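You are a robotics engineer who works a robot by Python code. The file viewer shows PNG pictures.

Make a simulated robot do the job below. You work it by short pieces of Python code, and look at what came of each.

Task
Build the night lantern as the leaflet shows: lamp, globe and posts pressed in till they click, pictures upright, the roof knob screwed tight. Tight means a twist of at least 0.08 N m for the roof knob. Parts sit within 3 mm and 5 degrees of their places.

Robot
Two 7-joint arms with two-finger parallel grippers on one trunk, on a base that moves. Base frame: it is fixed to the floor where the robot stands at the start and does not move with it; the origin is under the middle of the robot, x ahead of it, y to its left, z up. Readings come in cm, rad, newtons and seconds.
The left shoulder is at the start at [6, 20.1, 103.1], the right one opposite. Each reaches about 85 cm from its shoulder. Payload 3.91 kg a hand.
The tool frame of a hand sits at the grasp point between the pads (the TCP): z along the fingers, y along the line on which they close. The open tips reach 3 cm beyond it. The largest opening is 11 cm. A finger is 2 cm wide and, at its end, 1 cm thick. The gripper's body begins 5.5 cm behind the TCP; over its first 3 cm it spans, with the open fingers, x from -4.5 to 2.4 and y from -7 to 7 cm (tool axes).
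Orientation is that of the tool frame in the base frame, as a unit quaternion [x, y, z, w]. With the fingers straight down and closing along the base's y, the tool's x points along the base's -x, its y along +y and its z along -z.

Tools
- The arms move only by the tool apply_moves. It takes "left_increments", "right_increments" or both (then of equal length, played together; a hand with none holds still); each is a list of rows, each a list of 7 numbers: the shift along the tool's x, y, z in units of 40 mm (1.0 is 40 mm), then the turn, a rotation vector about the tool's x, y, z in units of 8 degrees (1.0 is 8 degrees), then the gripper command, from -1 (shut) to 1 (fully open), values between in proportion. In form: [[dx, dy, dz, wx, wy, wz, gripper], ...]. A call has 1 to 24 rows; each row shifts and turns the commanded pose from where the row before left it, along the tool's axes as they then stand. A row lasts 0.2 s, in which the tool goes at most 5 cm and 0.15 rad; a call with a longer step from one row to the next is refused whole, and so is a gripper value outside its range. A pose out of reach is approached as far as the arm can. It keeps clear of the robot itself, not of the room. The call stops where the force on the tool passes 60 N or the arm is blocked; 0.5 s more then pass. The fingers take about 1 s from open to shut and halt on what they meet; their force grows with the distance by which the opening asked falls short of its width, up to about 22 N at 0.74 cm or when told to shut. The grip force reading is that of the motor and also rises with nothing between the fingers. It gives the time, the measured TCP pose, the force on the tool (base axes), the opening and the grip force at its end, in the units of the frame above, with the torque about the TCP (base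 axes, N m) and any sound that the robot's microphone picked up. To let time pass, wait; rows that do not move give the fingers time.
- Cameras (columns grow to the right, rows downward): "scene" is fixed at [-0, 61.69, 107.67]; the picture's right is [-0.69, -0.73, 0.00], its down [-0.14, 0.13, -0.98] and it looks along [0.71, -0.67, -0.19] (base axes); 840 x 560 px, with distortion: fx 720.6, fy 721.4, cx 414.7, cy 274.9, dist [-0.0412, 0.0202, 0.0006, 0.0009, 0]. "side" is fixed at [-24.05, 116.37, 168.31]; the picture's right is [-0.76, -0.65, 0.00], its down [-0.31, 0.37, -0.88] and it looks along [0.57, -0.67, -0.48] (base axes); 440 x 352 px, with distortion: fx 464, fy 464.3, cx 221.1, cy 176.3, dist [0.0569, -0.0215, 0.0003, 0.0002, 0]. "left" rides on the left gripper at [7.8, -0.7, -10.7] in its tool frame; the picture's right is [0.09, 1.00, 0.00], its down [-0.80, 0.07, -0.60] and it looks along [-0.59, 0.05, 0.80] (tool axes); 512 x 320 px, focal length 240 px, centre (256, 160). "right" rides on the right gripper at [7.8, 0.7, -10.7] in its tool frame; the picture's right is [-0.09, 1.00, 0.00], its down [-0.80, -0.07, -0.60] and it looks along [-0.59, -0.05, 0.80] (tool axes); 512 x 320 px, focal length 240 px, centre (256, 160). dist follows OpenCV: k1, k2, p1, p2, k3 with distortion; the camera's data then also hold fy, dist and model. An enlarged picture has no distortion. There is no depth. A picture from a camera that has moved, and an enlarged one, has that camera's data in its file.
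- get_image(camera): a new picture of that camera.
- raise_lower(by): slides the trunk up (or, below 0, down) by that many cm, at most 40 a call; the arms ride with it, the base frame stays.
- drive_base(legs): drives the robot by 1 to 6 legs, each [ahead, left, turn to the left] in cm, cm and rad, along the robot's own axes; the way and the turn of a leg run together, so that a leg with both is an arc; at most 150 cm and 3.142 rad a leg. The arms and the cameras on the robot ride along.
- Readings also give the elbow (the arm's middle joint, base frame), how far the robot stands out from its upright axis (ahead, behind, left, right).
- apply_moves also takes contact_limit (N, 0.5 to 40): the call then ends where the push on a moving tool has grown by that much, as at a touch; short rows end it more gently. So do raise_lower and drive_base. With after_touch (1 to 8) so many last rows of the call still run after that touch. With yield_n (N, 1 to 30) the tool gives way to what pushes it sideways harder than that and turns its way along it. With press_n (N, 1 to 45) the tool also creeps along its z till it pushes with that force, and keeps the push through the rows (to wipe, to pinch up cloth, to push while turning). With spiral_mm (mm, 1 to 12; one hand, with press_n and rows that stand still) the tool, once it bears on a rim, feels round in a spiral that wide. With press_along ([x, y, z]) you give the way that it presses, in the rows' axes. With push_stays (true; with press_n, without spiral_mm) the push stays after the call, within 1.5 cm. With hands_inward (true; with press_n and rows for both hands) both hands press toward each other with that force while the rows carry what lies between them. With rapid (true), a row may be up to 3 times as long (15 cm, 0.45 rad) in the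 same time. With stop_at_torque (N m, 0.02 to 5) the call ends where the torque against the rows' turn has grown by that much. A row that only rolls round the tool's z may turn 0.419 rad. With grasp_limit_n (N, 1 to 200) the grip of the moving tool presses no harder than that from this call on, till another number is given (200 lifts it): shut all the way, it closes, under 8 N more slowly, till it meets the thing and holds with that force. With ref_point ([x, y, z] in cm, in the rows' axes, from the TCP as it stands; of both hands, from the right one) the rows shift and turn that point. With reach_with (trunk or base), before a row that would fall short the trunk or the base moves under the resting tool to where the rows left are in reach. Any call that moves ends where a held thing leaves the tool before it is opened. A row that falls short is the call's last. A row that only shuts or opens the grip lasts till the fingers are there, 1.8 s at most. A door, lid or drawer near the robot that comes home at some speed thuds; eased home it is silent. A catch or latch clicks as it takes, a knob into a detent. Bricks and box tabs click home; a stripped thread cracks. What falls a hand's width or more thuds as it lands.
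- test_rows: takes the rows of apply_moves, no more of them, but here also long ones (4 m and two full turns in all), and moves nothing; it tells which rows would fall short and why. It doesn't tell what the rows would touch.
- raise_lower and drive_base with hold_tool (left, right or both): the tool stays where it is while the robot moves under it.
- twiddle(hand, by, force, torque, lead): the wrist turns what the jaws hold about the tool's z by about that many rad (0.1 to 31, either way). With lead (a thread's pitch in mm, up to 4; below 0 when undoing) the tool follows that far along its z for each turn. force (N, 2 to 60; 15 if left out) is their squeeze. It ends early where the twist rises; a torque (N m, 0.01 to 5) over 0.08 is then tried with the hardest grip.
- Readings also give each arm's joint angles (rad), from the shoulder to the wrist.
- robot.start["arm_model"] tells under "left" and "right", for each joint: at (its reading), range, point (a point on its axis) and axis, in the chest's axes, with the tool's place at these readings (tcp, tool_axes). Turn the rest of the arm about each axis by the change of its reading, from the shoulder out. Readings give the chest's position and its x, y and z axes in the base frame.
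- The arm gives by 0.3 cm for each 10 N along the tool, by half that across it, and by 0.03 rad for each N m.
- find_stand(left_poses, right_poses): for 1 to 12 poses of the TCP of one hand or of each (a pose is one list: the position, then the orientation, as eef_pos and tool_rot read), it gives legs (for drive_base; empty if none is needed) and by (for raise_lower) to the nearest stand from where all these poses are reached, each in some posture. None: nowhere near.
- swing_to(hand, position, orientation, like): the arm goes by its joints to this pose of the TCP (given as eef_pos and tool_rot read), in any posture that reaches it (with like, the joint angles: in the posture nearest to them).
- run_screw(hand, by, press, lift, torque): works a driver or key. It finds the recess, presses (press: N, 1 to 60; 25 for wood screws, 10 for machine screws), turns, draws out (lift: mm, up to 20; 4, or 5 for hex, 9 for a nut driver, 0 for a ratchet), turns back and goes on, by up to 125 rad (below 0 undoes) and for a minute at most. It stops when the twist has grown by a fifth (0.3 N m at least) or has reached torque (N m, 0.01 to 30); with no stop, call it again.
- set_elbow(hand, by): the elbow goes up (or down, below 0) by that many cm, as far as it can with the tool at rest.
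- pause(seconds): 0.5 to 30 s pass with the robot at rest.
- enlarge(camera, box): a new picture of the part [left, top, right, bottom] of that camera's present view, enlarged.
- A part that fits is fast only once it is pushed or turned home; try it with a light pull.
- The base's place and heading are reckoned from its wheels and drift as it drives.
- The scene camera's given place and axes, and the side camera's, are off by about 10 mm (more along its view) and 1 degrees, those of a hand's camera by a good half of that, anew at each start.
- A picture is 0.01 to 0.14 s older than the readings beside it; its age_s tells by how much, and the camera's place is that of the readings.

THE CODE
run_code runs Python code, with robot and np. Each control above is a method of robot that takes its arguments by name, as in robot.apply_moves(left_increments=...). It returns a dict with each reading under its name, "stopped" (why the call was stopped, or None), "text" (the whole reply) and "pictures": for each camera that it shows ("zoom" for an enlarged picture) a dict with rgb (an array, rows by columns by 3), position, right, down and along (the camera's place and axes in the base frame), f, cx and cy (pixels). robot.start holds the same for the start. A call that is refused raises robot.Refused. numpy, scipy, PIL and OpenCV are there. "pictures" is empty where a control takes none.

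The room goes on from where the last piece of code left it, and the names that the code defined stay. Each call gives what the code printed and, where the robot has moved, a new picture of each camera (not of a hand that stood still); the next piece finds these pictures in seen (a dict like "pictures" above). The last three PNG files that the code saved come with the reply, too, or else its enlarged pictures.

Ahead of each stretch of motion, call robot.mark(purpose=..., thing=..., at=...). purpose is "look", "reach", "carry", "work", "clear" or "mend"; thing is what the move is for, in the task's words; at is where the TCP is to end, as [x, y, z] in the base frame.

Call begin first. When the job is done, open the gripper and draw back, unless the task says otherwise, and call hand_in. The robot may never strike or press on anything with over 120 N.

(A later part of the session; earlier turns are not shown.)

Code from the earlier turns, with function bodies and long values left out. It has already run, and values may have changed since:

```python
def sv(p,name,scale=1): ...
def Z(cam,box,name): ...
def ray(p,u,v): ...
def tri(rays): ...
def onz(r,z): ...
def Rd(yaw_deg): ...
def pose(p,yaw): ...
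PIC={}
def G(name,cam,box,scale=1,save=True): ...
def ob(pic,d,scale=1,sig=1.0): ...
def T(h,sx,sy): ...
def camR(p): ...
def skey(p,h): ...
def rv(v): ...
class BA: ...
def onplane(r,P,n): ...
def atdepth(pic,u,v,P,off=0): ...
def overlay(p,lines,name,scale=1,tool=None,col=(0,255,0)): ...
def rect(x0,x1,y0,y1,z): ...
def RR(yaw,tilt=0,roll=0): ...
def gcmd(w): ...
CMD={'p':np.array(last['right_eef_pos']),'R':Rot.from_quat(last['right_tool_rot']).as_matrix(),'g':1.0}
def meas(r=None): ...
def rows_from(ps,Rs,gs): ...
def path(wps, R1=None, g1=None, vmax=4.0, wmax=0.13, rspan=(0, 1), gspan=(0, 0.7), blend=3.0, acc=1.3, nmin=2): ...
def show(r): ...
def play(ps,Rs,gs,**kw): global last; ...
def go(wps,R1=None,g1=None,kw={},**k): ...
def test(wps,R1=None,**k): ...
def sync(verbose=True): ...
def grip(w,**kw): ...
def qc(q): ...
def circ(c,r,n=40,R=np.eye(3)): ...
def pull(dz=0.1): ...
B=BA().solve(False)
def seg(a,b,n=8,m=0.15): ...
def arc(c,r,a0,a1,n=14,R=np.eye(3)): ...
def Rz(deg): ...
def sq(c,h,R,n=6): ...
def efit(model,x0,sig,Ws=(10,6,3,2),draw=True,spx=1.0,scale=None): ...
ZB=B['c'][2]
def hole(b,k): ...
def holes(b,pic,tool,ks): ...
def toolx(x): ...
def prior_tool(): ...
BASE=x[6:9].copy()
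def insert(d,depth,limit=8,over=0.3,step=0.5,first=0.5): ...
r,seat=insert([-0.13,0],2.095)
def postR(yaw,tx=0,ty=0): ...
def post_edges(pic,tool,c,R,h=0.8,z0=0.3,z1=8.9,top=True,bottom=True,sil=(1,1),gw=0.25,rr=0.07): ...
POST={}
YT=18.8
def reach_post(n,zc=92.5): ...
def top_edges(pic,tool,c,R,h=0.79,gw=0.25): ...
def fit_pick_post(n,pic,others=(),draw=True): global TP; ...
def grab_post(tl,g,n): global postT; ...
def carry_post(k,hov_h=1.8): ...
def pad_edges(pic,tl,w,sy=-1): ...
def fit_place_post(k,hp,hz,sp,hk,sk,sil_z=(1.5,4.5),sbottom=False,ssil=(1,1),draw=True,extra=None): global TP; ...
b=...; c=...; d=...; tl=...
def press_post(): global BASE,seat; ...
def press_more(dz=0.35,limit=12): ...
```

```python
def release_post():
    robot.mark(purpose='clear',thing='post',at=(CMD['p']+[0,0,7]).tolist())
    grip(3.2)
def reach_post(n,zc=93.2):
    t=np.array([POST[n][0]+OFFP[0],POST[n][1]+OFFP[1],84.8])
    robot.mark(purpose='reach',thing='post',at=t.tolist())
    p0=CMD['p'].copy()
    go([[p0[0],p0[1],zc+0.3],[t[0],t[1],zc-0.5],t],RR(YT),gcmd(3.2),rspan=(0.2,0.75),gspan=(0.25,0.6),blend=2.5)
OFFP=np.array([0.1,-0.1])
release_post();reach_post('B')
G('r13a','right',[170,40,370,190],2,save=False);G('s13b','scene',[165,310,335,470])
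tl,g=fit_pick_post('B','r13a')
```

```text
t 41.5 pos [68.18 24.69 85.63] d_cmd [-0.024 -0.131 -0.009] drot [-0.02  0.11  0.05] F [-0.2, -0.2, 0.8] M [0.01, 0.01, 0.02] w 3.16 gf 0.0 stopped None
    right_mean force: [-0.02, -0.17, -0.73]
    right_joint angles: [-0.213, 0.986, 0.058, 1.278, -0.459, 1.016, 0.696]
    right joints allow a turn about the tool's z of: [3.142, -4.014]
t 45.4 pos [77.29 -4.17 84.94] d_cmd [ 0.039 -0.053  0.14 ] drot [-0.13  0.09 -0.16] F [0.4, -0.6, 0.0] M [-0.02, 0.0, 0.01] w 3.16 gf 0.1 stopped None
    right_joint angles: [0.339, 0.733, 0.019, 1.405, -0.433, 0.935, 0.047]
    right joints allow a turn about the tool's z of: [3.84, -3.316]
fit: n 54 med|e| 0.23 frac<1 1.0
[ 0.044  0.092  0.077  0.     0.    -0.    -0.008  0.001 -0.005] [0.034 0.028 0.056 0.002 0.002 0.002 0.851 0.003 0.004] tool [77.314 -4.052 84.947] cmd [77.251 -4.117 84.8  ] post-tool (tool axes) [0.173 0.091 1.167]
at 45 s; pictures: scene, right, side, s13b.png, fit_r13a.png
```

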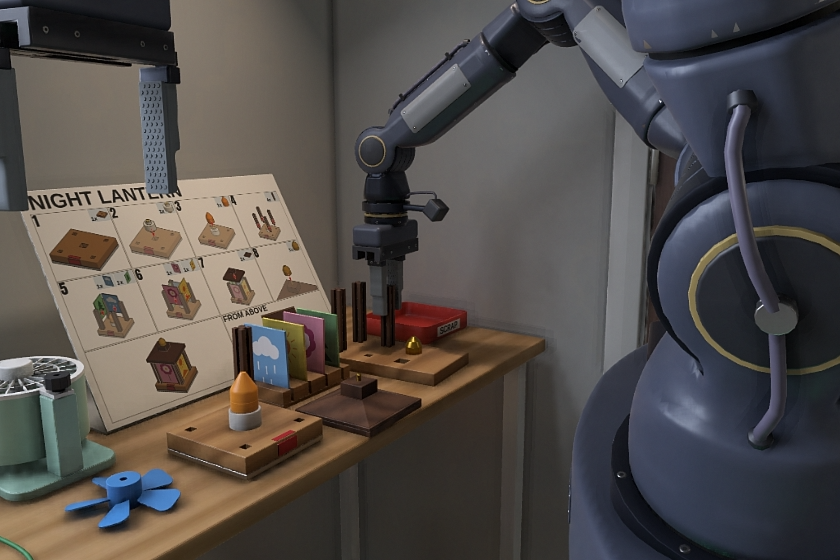

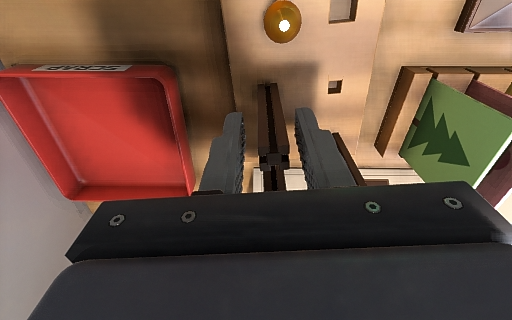

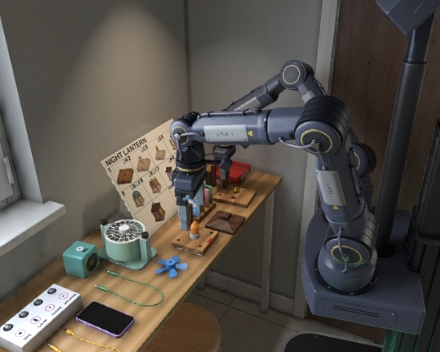

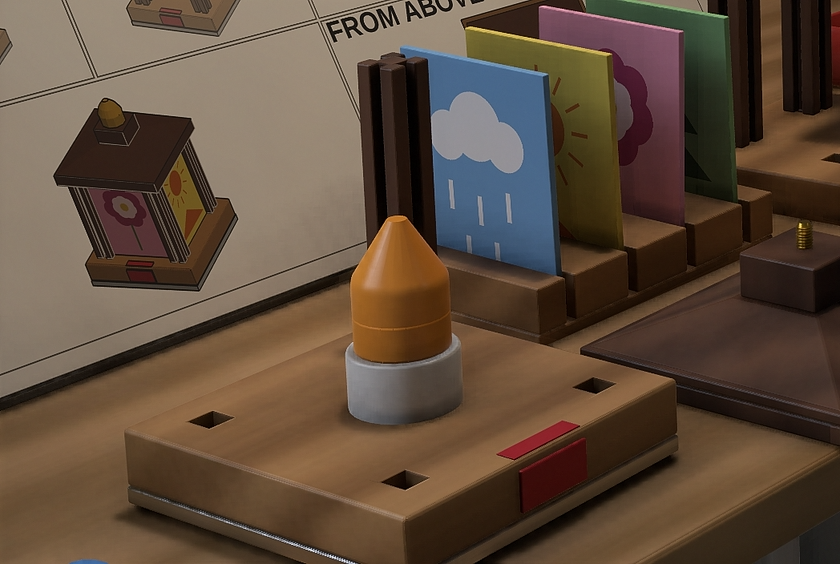

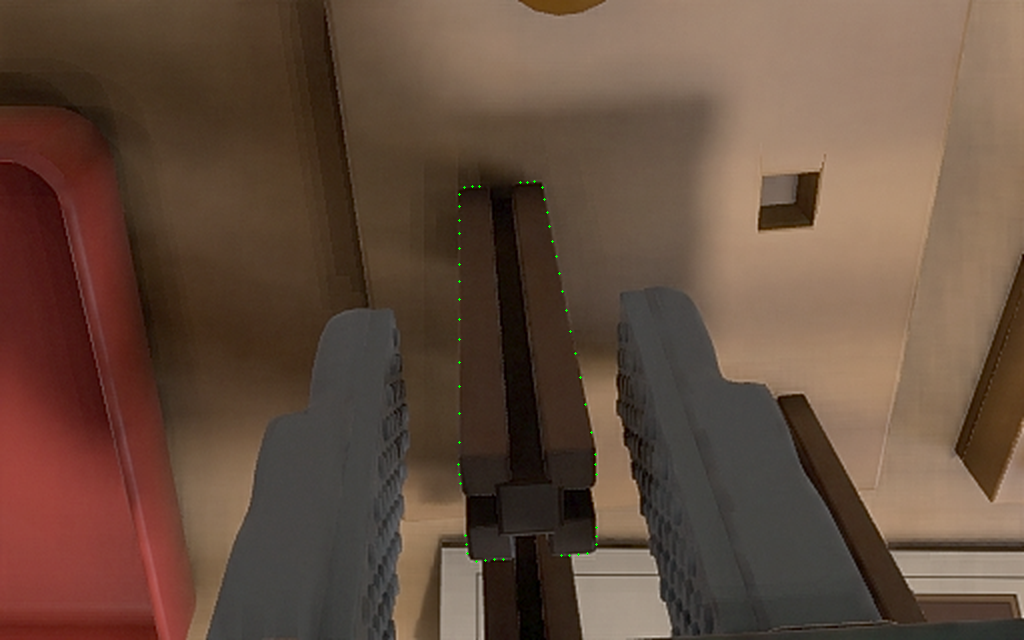

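```python
def carry_post(k,hov_h=1.9,lift=13.3):
    R2=RR(BASE[2]);seat=hole(BASE,k)-R2@postT;hov=seat+[0,0,hov_h]
    robot.mark(purpose='carry',thing='post',at=seat.tolist())
    p0=CMD['p'].copy();zc=p0[2]+lift
    go([[p0[0],p0[1],zc],[hov[0],hov[1],zc],hov],R2,rspan=(0.25,0.75),blend=2.5)
def sbox(X,w=140,h=94):
    c,R=B.cam(PIC['s4']);q=(np.array(X)-c)@R;u=414.7+720.6*q[0]/q[2];v=274.9+721.4*q[1]/q[2]
    return [u-w/2,v-h/2,u+w/2,v+h/2]
def look_post(tag,k):
    G('r%sa'%tag,'right',[150,0,390,190],save=False);G('r%sb'%tag,'right',[228,58,313,111],save=False)
    G('s%s'%tag,'scene',[165,375,325,482],save=False);G('s%sb'%tag,'scene',sbox(hole(BASE,k)+[0,0,4.5],160,107),save=False)
r=grab_post(tl,g,'B')
if 1.3<r['right_gripper_width']<1.7:
    carry_post('bl');look_post(14,'bl')
    tl,b,c,Rp,d=fit_place_post('bl','r14a','r14b',['s14','s14b'],[],['fr','fl','bl'],sil_z=(0.3,4.6),sbottom=True,extra=lambda tl,b:pad_edges('s14b',tl,1.55)+post_edges('r14a',tl,hole(b,'br'),Rz(b[2]),0.79,top=False))
```

```text
t 46.1 pos [77.14 -4.1  84.94] d_cmd [ 0.021 -0.077 -0.007] drot [-0.13  0.09 -0.16] F [-0.2, 0.1, 1.8] M [-0.05, 0.02, 0.02] w 1.56 gf 21.9 stopped None
    right_joint angles: [0.335, 0.728, 0.019, 1.415, -0.433, 0.932, 0.052]
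    right joints allow a turn about the tool's z of: [3.84, -3.316]
t 50.7 pos [65.81 32.42 87.76] d_cmd [-0.179 -0.081  0.1  ] drot [ 0.1   0.13 -0.14] F [-0.5, 0.5, -0.3] M [0.0, 0.03, -0.02] w 1.56 gf 21.7 stopped None
    right_joint angles: [-0.347, 1.096, 0.072, 1.072, -0.426, 1.148, 0.773]
    right joints allow a turn about the tool's z of: [2.793, -4.014]
fit: n 298 med|e| 0.28 frac<1 0.9
x [-0.104  0.025  0.004 -0.002  0.001  0.001 63.226 27.557 15.554  0.06   0.012 -0.005 -0.003 -0.012  0.001 -0.001  0.001] 
sd [0.033 0.021 0.022 0.002 0.003 0.002 0.013 0.011 0.102 0.028 0.021 0.022 0.003 0.003 0.008 0.029 0.03 ]
tool [65.795 32.485 87.714] cmd [65.989 32.501 87.66 ] base [63.226 27.557 15.554] 
need [ 0.161 -0.019] depth 1.9590888056726499 post rot err deg [ 0.001 -0.541  0.082]
at 51 s; pictures: scene, right, side, fit_r14a.png, fit_r14b.png, fit_s14b.png
```

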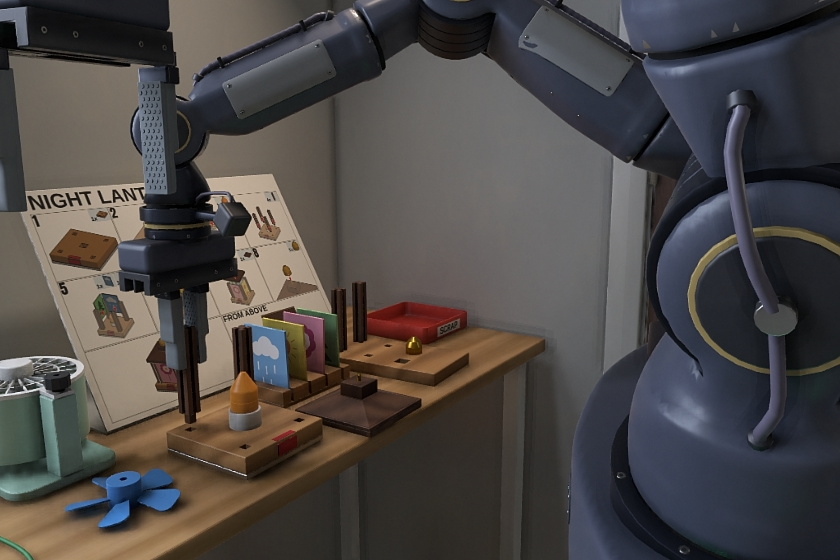

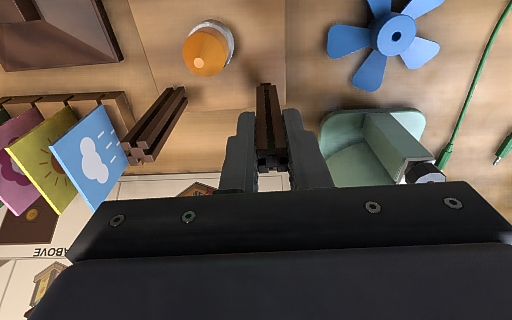

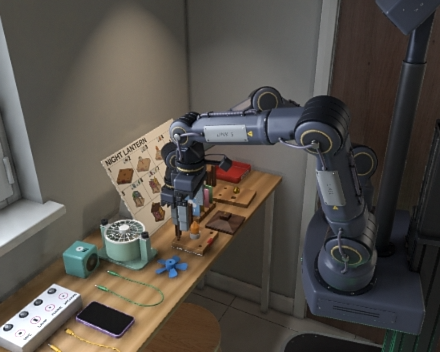

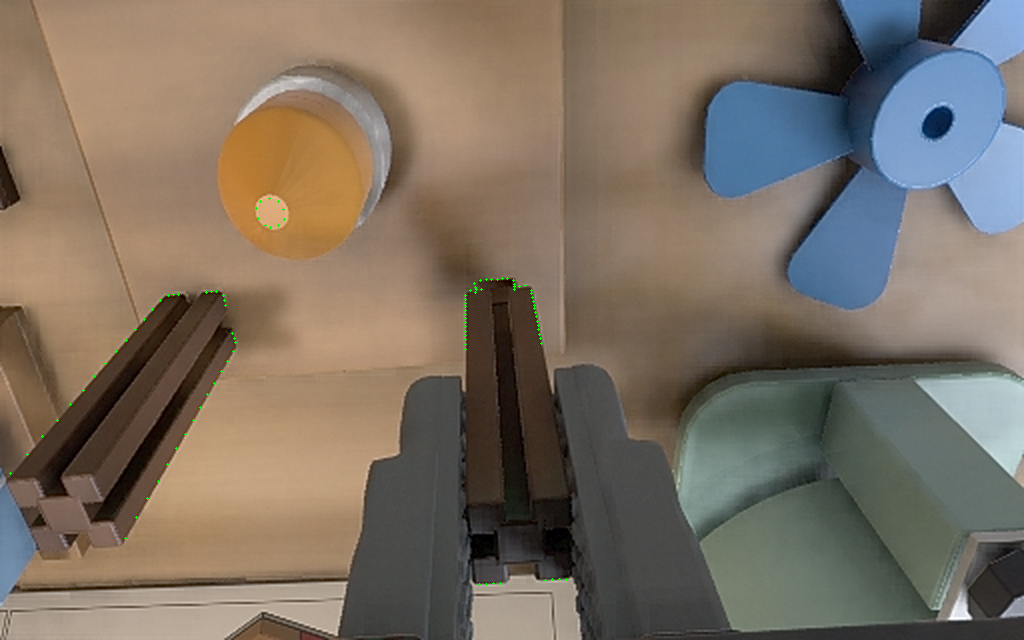

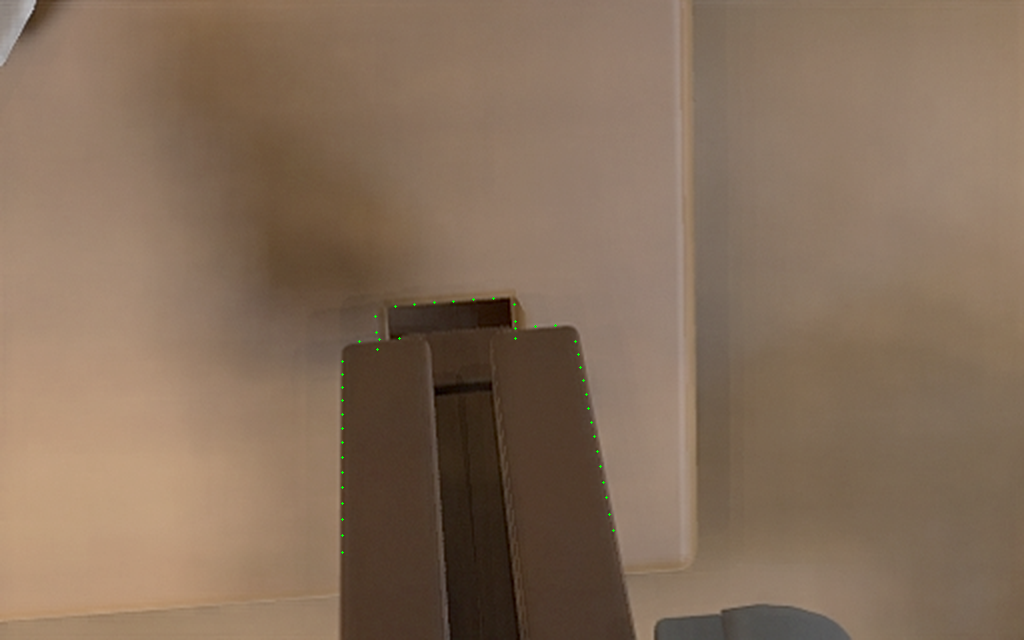

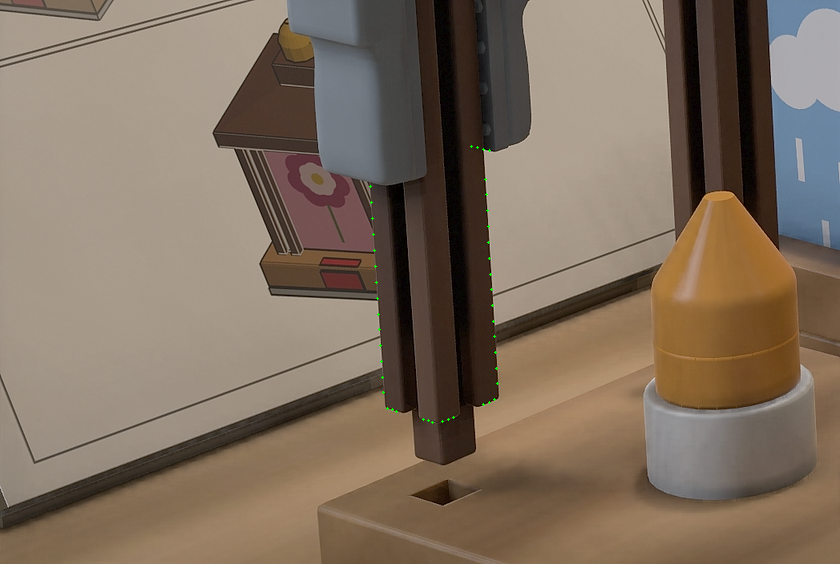

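```python
def insert(d,depth,limit=10,over=0.5,step=0.5,first=0.5):
    p0=CMD['p'].copy();d=np.array([d[0],d[1],0.]);seat=p0+d-[0,0,depth]
    n=max(2,int(np.ceil((depth-0.5-first)/step))+1)
    zs=list(np.linspace(first,depth-0.5,n))+[depth-0.2,depth+0.1,depth+over*0.65,depth+over,depth+over,depth+over]
    ps=[p0+d-[0,0,z] for z in zs]
    r=play(ps,[CMD['R']]*len(ps),[CMD['g']]*len(ps),contact_limit=limit)
    if r['stopped']:
        CMD['p']=np.array([*seat[:2],meas()[0][2]])
    print('seat',seat,'cmd now',CMD['p']);return r,seat
def press_post():
    global BASE,seat
    BASE=b.copy();CMD['p']=tl[0].copy()
    robot.mark(purpose='work',thing='post',at=(CMD['p']+[d[0],d[1],ZB-c[2]]).tolist())
    r,seat=insert(d,c[2]-ZB,first=0.35,step=0.4)
    if 'snap' in r['text'] and not r['stopped']: pull(seat[2]+0.02-CMD['p'][2])
    return r
r=press_post()
G('s15','scene',sbox(hole(BASE,'bl')+[0,0,4.5],160,107))
```

```text
t 52.9 pos [65.95 32.43 85.85] d_cmd [-0.007 -0.037  0.595] drot [-0.02  0.11 -0.14] F [-0.9, -0.8, 0.5] M [-0.02, 0.0, -0.02] w 1.56 gf 21.8 stopped stopped in row 9 (right hand): the force on the tool changed by as much as was asked; the commanded pose now lies on the row's line, as far along as the tool got
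    right_joint angles: [-0.326, 1.129, 0.087, 1.072, -0.452, 1.117, 0.785]
    right joints allow a turn about the tool's z of: [2.793, -4.014]
    heard: snap
    stopped in row 9 (right hand): the force on the tool changed by as much as was asked; the commanded pose now lies on the row's line, as far along as the tool got
seat [65.957 32.467 85.755] cmd now [65.957 32.467 85.85 ]
at 53 s; pictures: scene, right, side, s15.png
```

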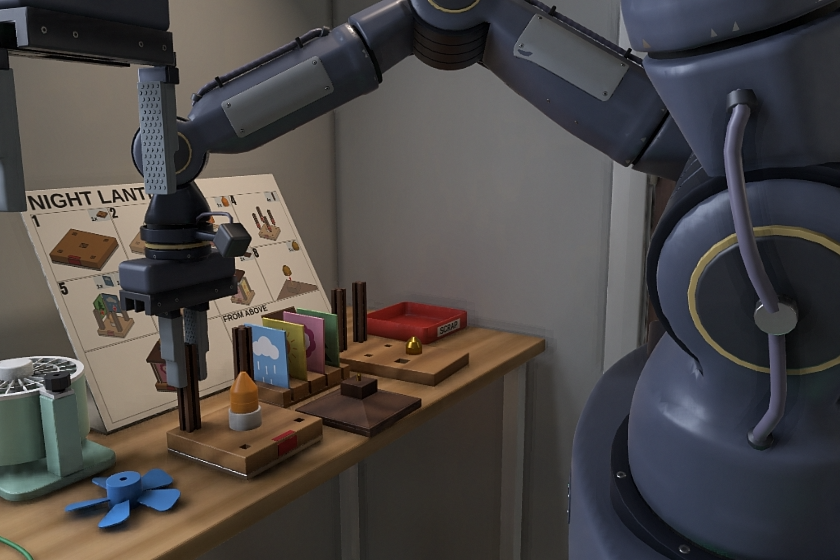

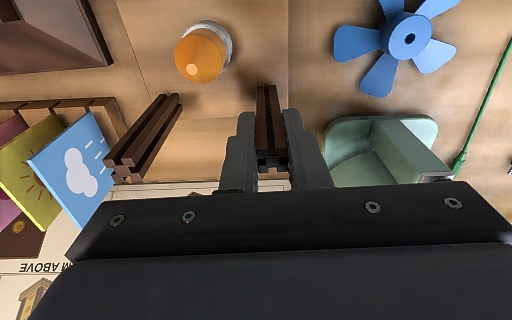

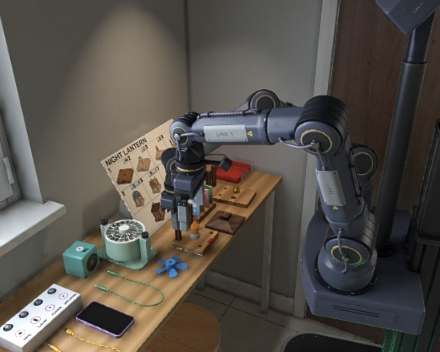

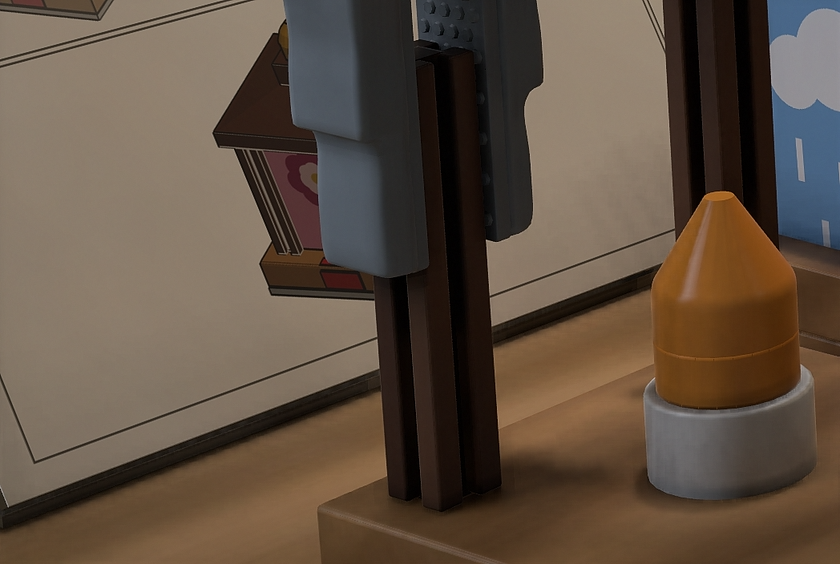

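```python
CMD['p']=seat.copy()
r=pull(0.11)
OFFP=np.array([0.03,-0.03])
if r['right_mean force'][2]<-1.5:
    release_post();reach_post('C')
    G('r16a','right',[170,40,370,190],2,save=False)
    tl,g=fit_pick_post('C','r16a',('D',))
```

```text
t 53.6 pos [65.96 32.44 85.85] d_cmd [ 0.003 -0.027 -0.015] drot [-0.03  0.23 -0.14] F [-1.8, -4.5, -2.1] M [0.02, -0.01, -0.03] w 1.56 gf 21.9 stopped None
    right_mean force: [-0.71, -1.6, -2.15]
    right_joint angles: [-0.326, 1.131, 0.087, 1.068, -0.45, 1.121, 0.782]
    right joints allow a turn about the tool's z of: [2.793, -4.014]
t 54.5 pos [66.12 32.48 85.81] d_cmd [ 0.163  0.013 -0.055] drot [-0.03  0.23 -0.02] F [1.3, 0.3, 0.6] M [0.0, -0.01, -0.05] w 3.14 gf 0.1 stopped None
    right_mean force: [-0.91, -1.31, -1.37]
    right_joint angles: [-0.326, 1.131, 0.087, 1.065, -0.45, 1.124, 0.78]
    right joints allow a turn about the tool's z of: [2.793, -4.014]
t 57.9 pos [80.19  2.74 84.76] d_cmd [ 0.136 -0.022 -0.04 ] drot [ 0.04  0.47 -0.04] F [-0.2, -0.3, -0.6] M [-0.04, -0.01, 0.02] w 3.14 gf 0.0 stopped None
    right_joint angles: [0.237, 0.876, 0.047, 1.211, -0.443, 1.028, 0.14]
    right joints allow a turn about the tool's z of: [3.491, -3.491]
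fit: n 110 med|e| 0.49 frac<1 0.91
[-0.065  0.123  0.049  0.    -0.     0.001  0.807  0.004  0.009] [0.029 0.013 0.033 0.002 0.002 0.002 0.828 0.002 0.003] tool [80.057  2.874 84.829] cmd [80.054  2.762 84.8  ] post-tool (tool axes) [ 0.002 -0.118  1.048]
at 58 s; pictures: scene, right, side, fit_r16a.png
```

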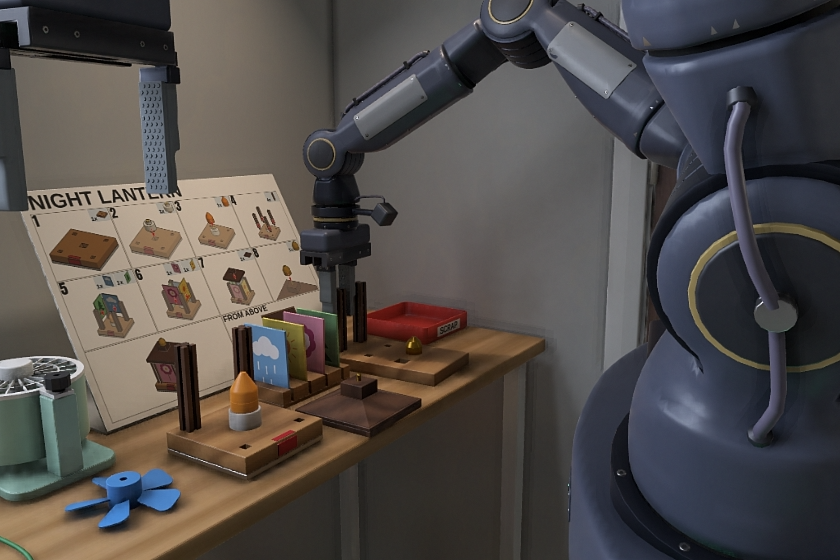

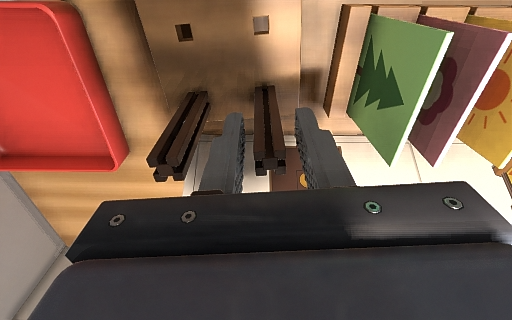

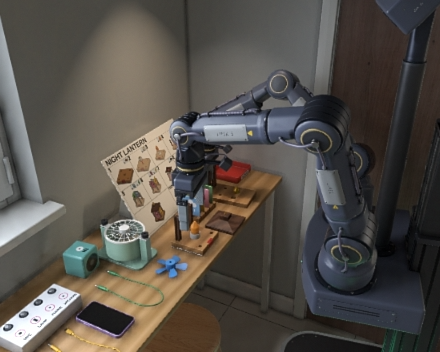

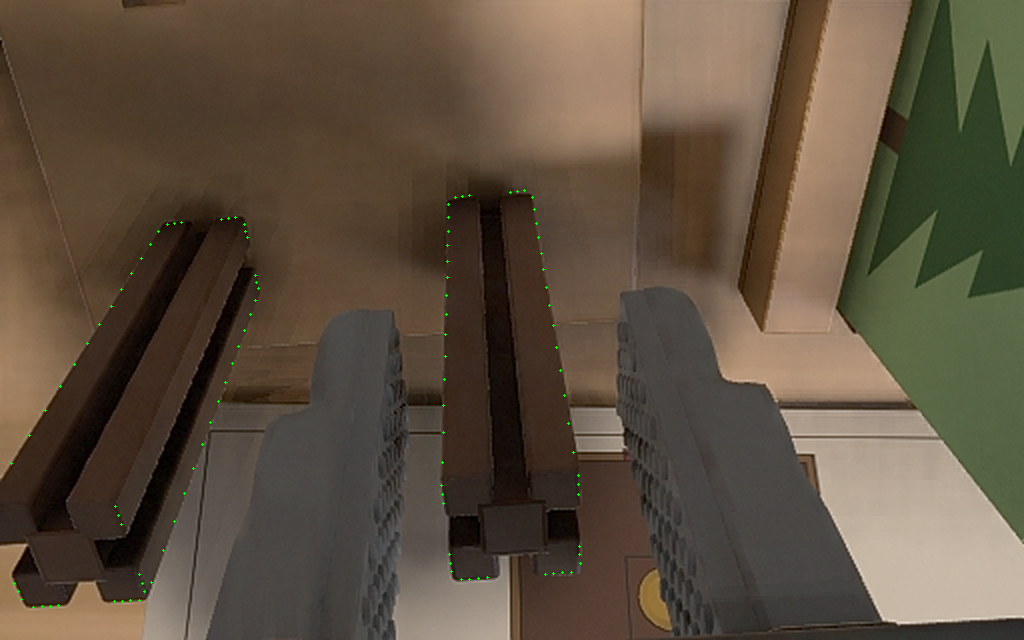

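```python
r=grab_post(tl,g,'C')
if 1.3<r['right_gripper_width']<1.7:
    carry_post('fr',lift=11.8);look_post(17,'fr')
    tl,b,c,Rp,d=fit_place_post('fr','r17a','r17b',['s17','s17b'],['fl'],['fr','fl'],sil_z=(0.3,4.6),sbottom=True,extra=lambda tl,b:pad_edges('s17b',tl,1.55)+post_edges('s17',None,hole(b,'bl'),Rz(b[2]),0.79,z1=4,top=False))
```

```text
t 58.6 pos [80.24  2.61 84.83] d_cmd [ 0.155 -0.153  0.001] drot [ 0.04  0.47 -0.04] F [0.8, 0.3, 0.3] M [0.0, 0.01, 0.0] w 1.54 gf 21.2 stopped None
    right_joint angles: [0.239, 0.873, 0.049, 1.21, -0.443, 1.033, 0.136]
    right joints allow a turn about the tool's z of: [3.491, -3.491]
t 62.0 pos [60.51 22.58 87.62] d_cmd [ 0.053 -0.072  0.078] drot [ 0.07  0.36 -0.27] F [0.8, 1.1, -0.3] M [0.05, 0.03, 0.02] w 1.54 gf 21.8 stopped None
    right_joint angles: [-0.271, 0.81, 0.087, 1.604, -0.497, 0.916, 0.862]
    right joints allow a turn about the tool's z of: [3.316, -4.189]
fit: n 287 med|e| 0.32 frac<1 0.91
x [-0.074 -0.007  0.053 -0.002  0.001  0.    63.255 27.546 15.481  0.135 -0.001 -0.043 -0.002 -0.011  0.003  0.012 -0.01 ] 
sd [0.031 0.024 0.02  0.002 0.003 0.002 0.013 0.007 0.107 0.028 0.021 0.02  0.003 0.003 0.008 0.038 0.036]
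tool [60.409 22.609 87.634] cmd [60.457 22.652 87.542] base [63.255 27.546 15.481] 
need [0.15  0.067] depth 2.0361437690926607 post rot err deg [ 0.014 -0.234  0.019]
at 62 s; pictures: scene, right, side, fit_s17.png, fit_r17b.png, fit_s17b.png
```

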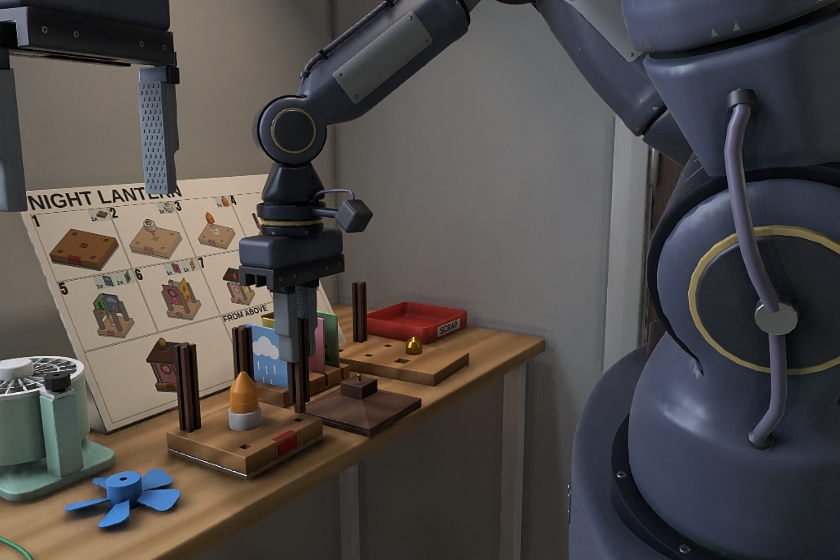

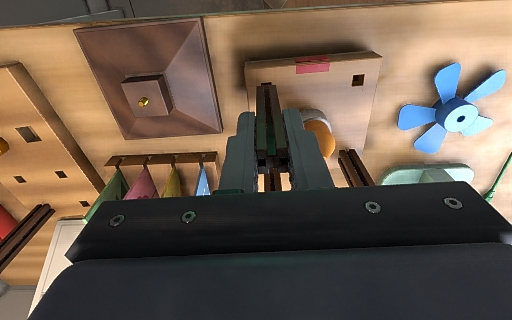

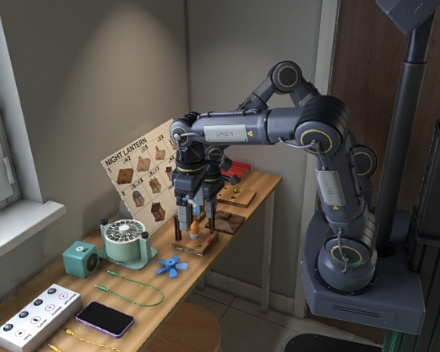

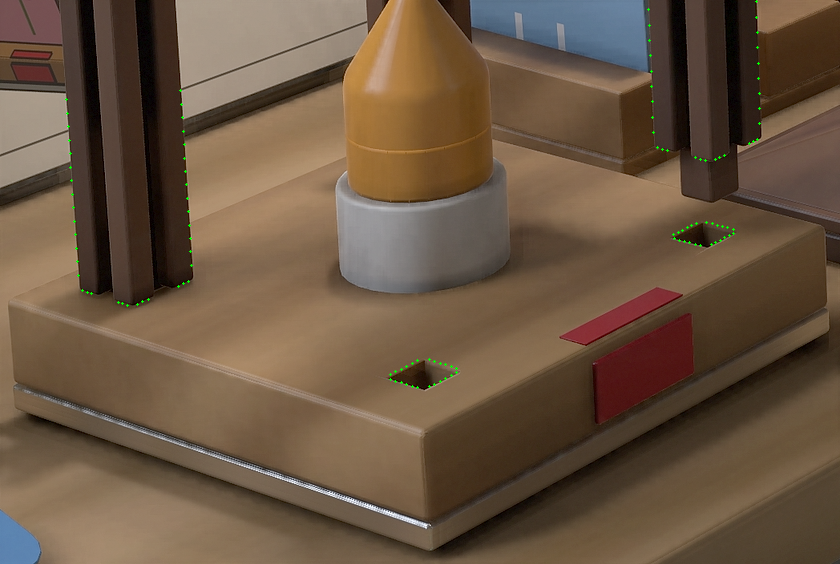

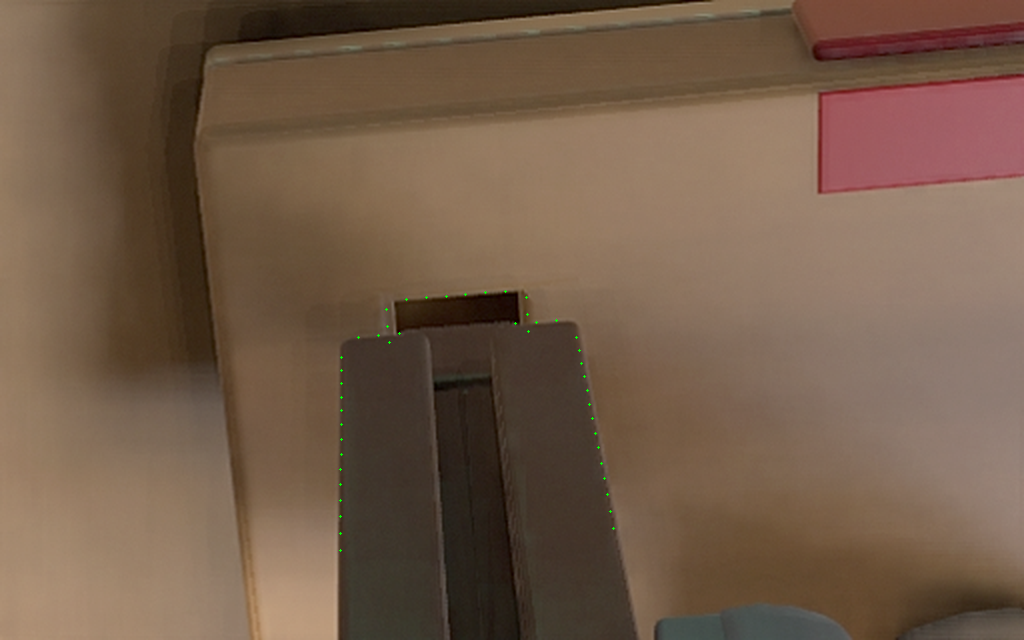

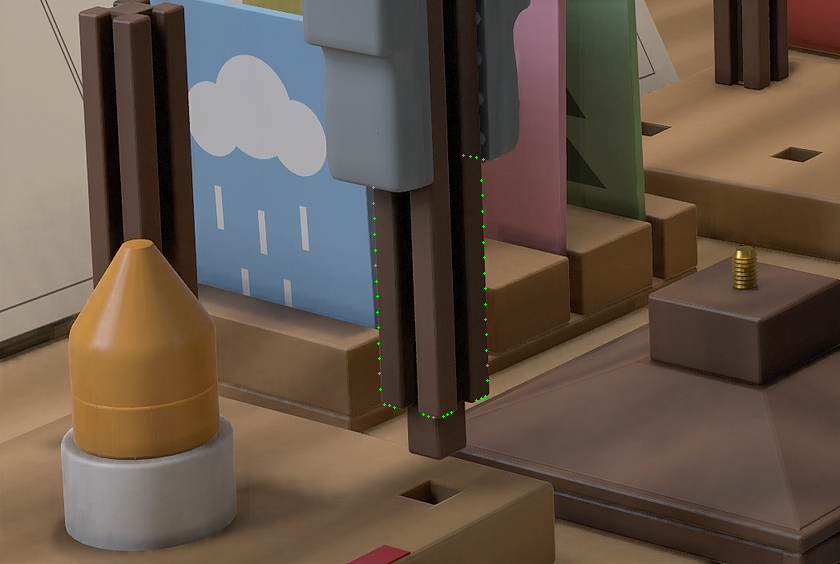

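```python
def press_post():
    global BASE,seat
    BASE=b.copy();CMD['p']=tl[0].copy()
    robot.mark(purpose='work',thing='post',at=(CMD['p']+[d[0],d[1],ZB-c[2]]).tolist())
    r,seat=insert(d,c[2]-ZB,first=0.35,step=0.4,limit=8,over=0.6)
    if 'snap' in r['text']:
        if r['stopped']: CMD['p']=seat.copy();r=pull(0.11)
        else: r=pull(seat[2]+0.02-CMD['p'][2])
    return r
r=press_post()
G('s18','scene',sbox(hole(BASE,'fr')+[0,0,4.5],160,107))
```

```text
t 64.0 pos [60.5  22.64 85.61] d_cmd [-0.059 -0.036  0.612] drot [ 0.07  0.36 -0.27] F [0.3, 0.0, -0.2] M [-0.01, 0.0, -0.01] w 1.54 gf 21.9 stopped stopped in row 8 (right hand): the force on the tool changed by as much as was asked; the commanded pose now lies on the row's line, as far along as the tool got
    right_joint angles: [-0.265, 0.85, 0.072, 1.607, -0.51, 0.869, 0.867]
    right joints allow a turn about the tool's z of: [3.316, -4.189]
    heard: snap
    stopped in row 8 (right hand): the force on the tool changed by as much as was asked; the commanded pose now lies on the row's line, as far along as the tool got
seat [60.559 22.676 85.598] cmd now [60.559 22.676 85.61 ]
t 64.6 pos [60.5  22.65 85.61] d_cmd [-0.059 -0.026 -0.098] drot [-0.05  0.34 -0.27] F [-1.6, -1.8, -0.5] M [0.02, -0.02, 0.0] w 1.54 gf 22.5 stopped None
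    right_mean force: [-2.05, -1.51, -0.73]
    right_joint angles: [-0.265, 0.852, 0.072, 1.604, -0.508, 0.873, 0.867]
    right joints allow a turn about the tool's z of: [3.316, -4.189]
at 65 s; pictures: scene, right, side, s18.png
```

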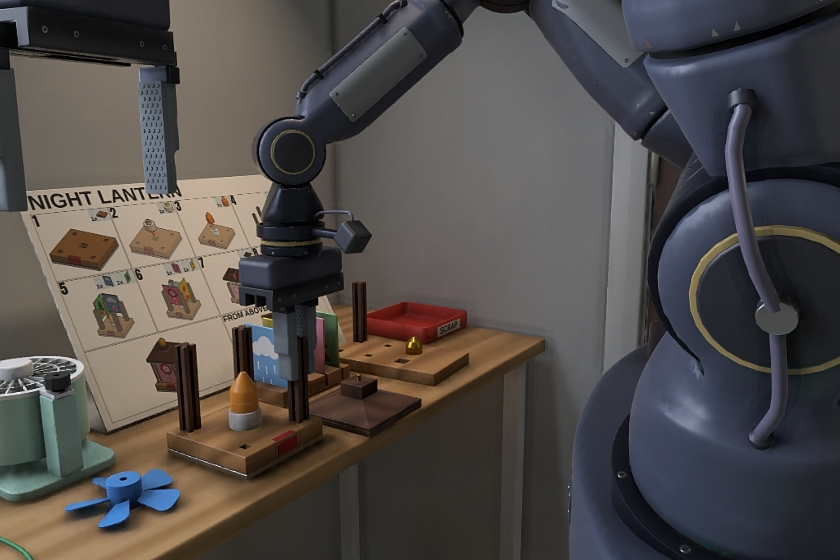

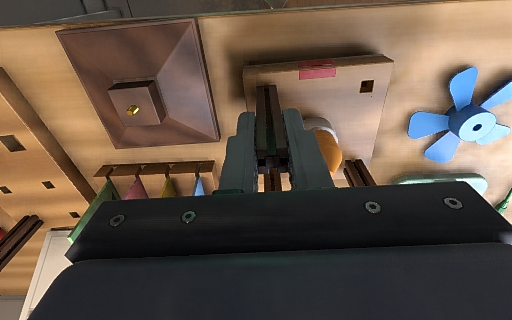

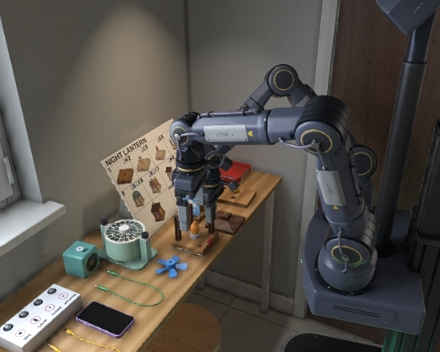

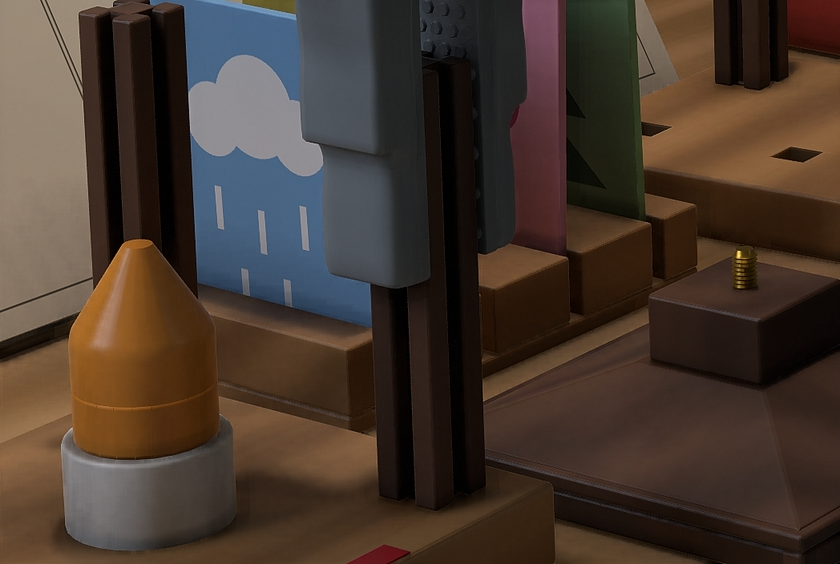

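```python
r=pull(0.08)
if r['right_mean force'][2]<-1.5:
    release_post();reach_post('D')
    G('r19a','right',[170,40,370,190],2,save=False)
    tl,g=fit_pick_post('D','r19a')
```

```text
t 65.3 pos [60.62 22.59 85.75] d_cmd [ 0.061 -0.086 -0.038] drot [-0.08  0.57 -0.15] F [-2.1, -1.3, -2.5] M [0.0, 0.06, 0.06] w 1.54 gf 21.8 stopped None
    right_mean force: [-1.66, -1.01, -2.76]
    right_joint angles: [-0.262, 0.852, 0.073, 1.602, -0.506, 0.876, 0.86]
    right joints allow a turn about the tool's z of: [3.316, -4.189]
t 66.3 pos [60.76 22.57 85.85] d_cmd [ 0.201 -0.106  0.062] drot [ 0.21  0.14 -0.27] F [0.5, 0.5, -0.3] M [0.01, 0.0, -0.01] w 3.16 gf 0.0 stopped None
    right_mean force: [-0.81, -0.28, -1.35]
    right_joint angles: [-0.264, 0.846, 0.073, 1.607, -0.51, 0.869, 0.862]
    right joints allow a turn about the tool's z of: [3.316, -4.189]
t 70.0 pos [81.89 -2.58 84.83] d_cmd [ 0.005 -0.167  0.03 ] drot [ 0.09  0.13 -0.27] F [0.2, -0.7, 0.4] M [0.0, 0.0, 0.01] w 3.16 gf 0.0 stopped None
    right_joint angles: [0.337, 0.86, 0.054, 1.169, -0.433, 1.047, 0.03]
    right joints allow a turn about the tool's z of: [3.665, -3.316]
fit: n 54 med|e| 0.25 frac<1 0.98
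[-0.126  0.048  0.001 -0.     0.     0.    -0.475  0.002 -0.003] [0.036 0.028 0.055 0.002 0.002 0.002 0.833 0.003 0.004] tool [81.761 -2.449 84.816] cmd [81.885 -2.413 84.8  ] post-tool (tool axes) [-0.089  0.023  1.036]
at 70 s; pictures: scene, right, side, fit_r19a.png
```

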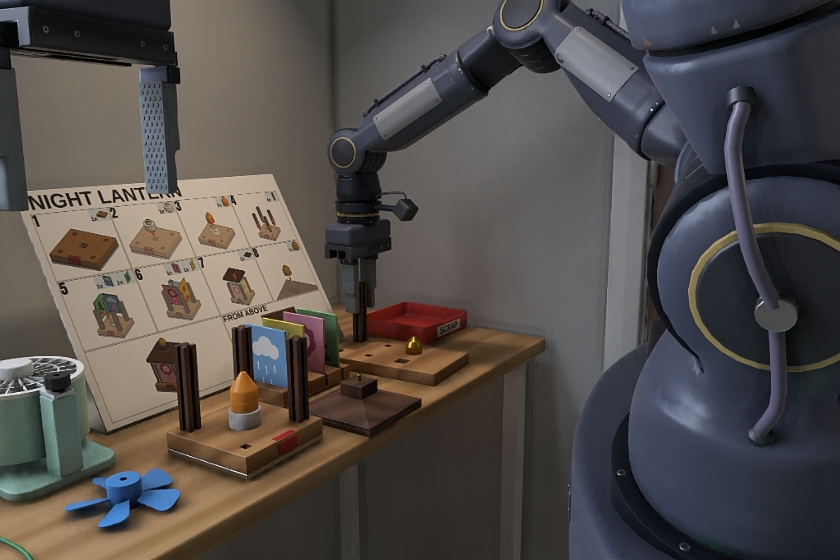

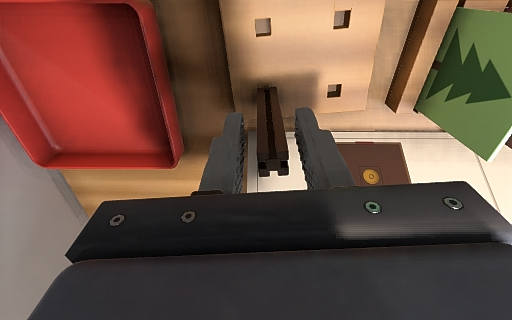

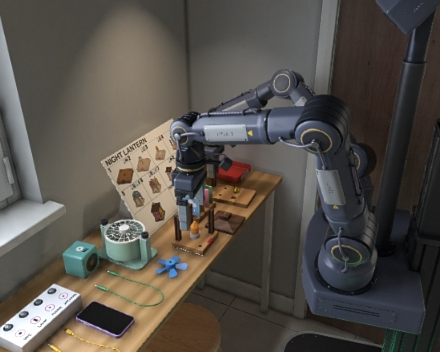

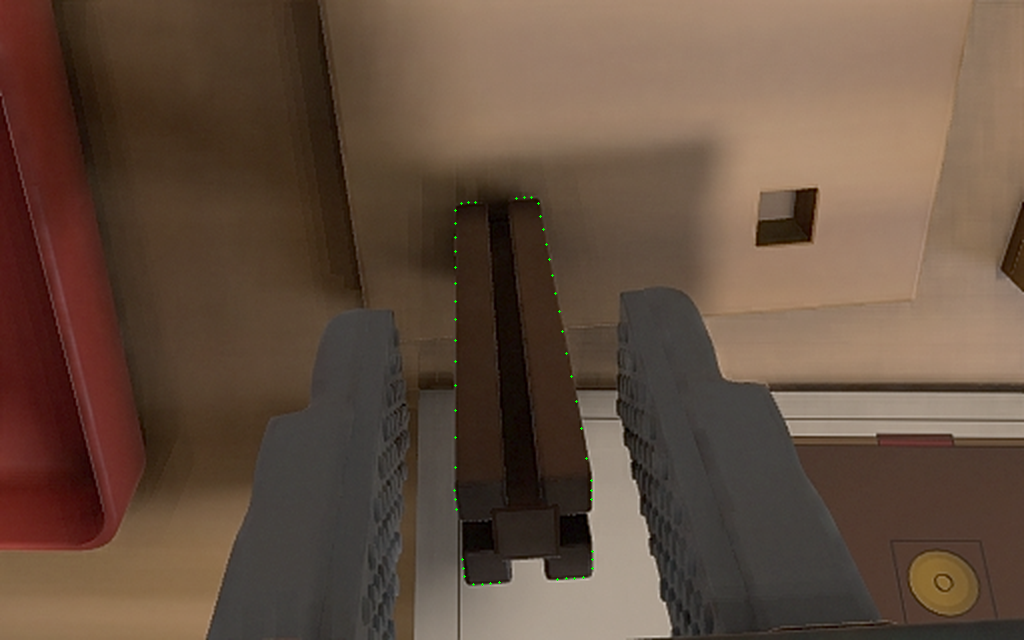

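```python
r=grab_post(tl,g,'D')
if 1.3<r['right_gripper_width']<1.7:
    carry_post('fl',lift=13.3);look_post(20,'fl')
    tl,b,c,Rp,d=fit_place_post('fl','r20a','r20b',['s20','s20b'],[],['fl'],sil_z=(0.3,4.6),sbottom=True,extra=lambda tl,b:pad_edges('s20b',tl,1.55)+post_edges('s20',None,hole(b,'bl'),Rz(b[2]),0.79,z1=4,top=False)+post_edges('s20',None,hole(b,'fr'),Rz(b[2]),0.79,z1=4,top=False)+post_edges('r20a',tl,hole(b,'fr'),Rz(b[2]),0.79,top=False))
```

```text
t 71.0 pos [81.88 -2.39 84.82] d_cmd [0.045 0.007 0.004] drot [-0.04  0.23 -0.27] F [0.0, -2.0, 0.4] M [-0.09, 0.0, 0.01] w 1.57 gf 21.4 stopped None
    right_joint angles: [0.333, 0.866, 0.052, 1.161, -0.435, 1.054, 0.031]
    right joints allow a turn about the tool's z of: [3.665, -3.316]
t 76.0 pos [58.52 30.33 87.52] d_cmd [ 0.167  0.009 -0.009] drot [-0.03  0.23 -0.19] F [0.3, -1.0, -0.1] M [-0.01, -0.02, 0.01] w 1.57 gf 21.9 stopped None
    right_joint angles: [-0.4, 0.958, 0.093, 1.407, -0.464, 0.997, 0.941]
    right joints allow a turn about the tool's z of: [2.967, -4.363]
fit: n 334 med|e| 0.27 frac<1 0.91
x [ 0.126 -0.013  0.061 -0.001 -0.    -0.    63.294 27.512 15.753  0.141  0.011 -0.041 -0.002 -0.008  0.003 -0.003 -0.01 ] 
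sd [0.031 0.021 0.022 0.002 0.003 0.002 0.013 0.008 0.098 0.027 0.021 0.021 0.003 0.003 0.008 0.032 0.031]
tool [58.562 30.312 87.586] cmd [58.353 30.321 87.529] base [63.294 27.512 15.753] 
need [-0.101 -0.015] depth 1.9980687329191653 post rot err deg [-0.043 -0.294 -0.321]
at 76 s; pictures: scene, right, side, fit_r20a.png, fit_r20b.png, fit_s20b.png
```

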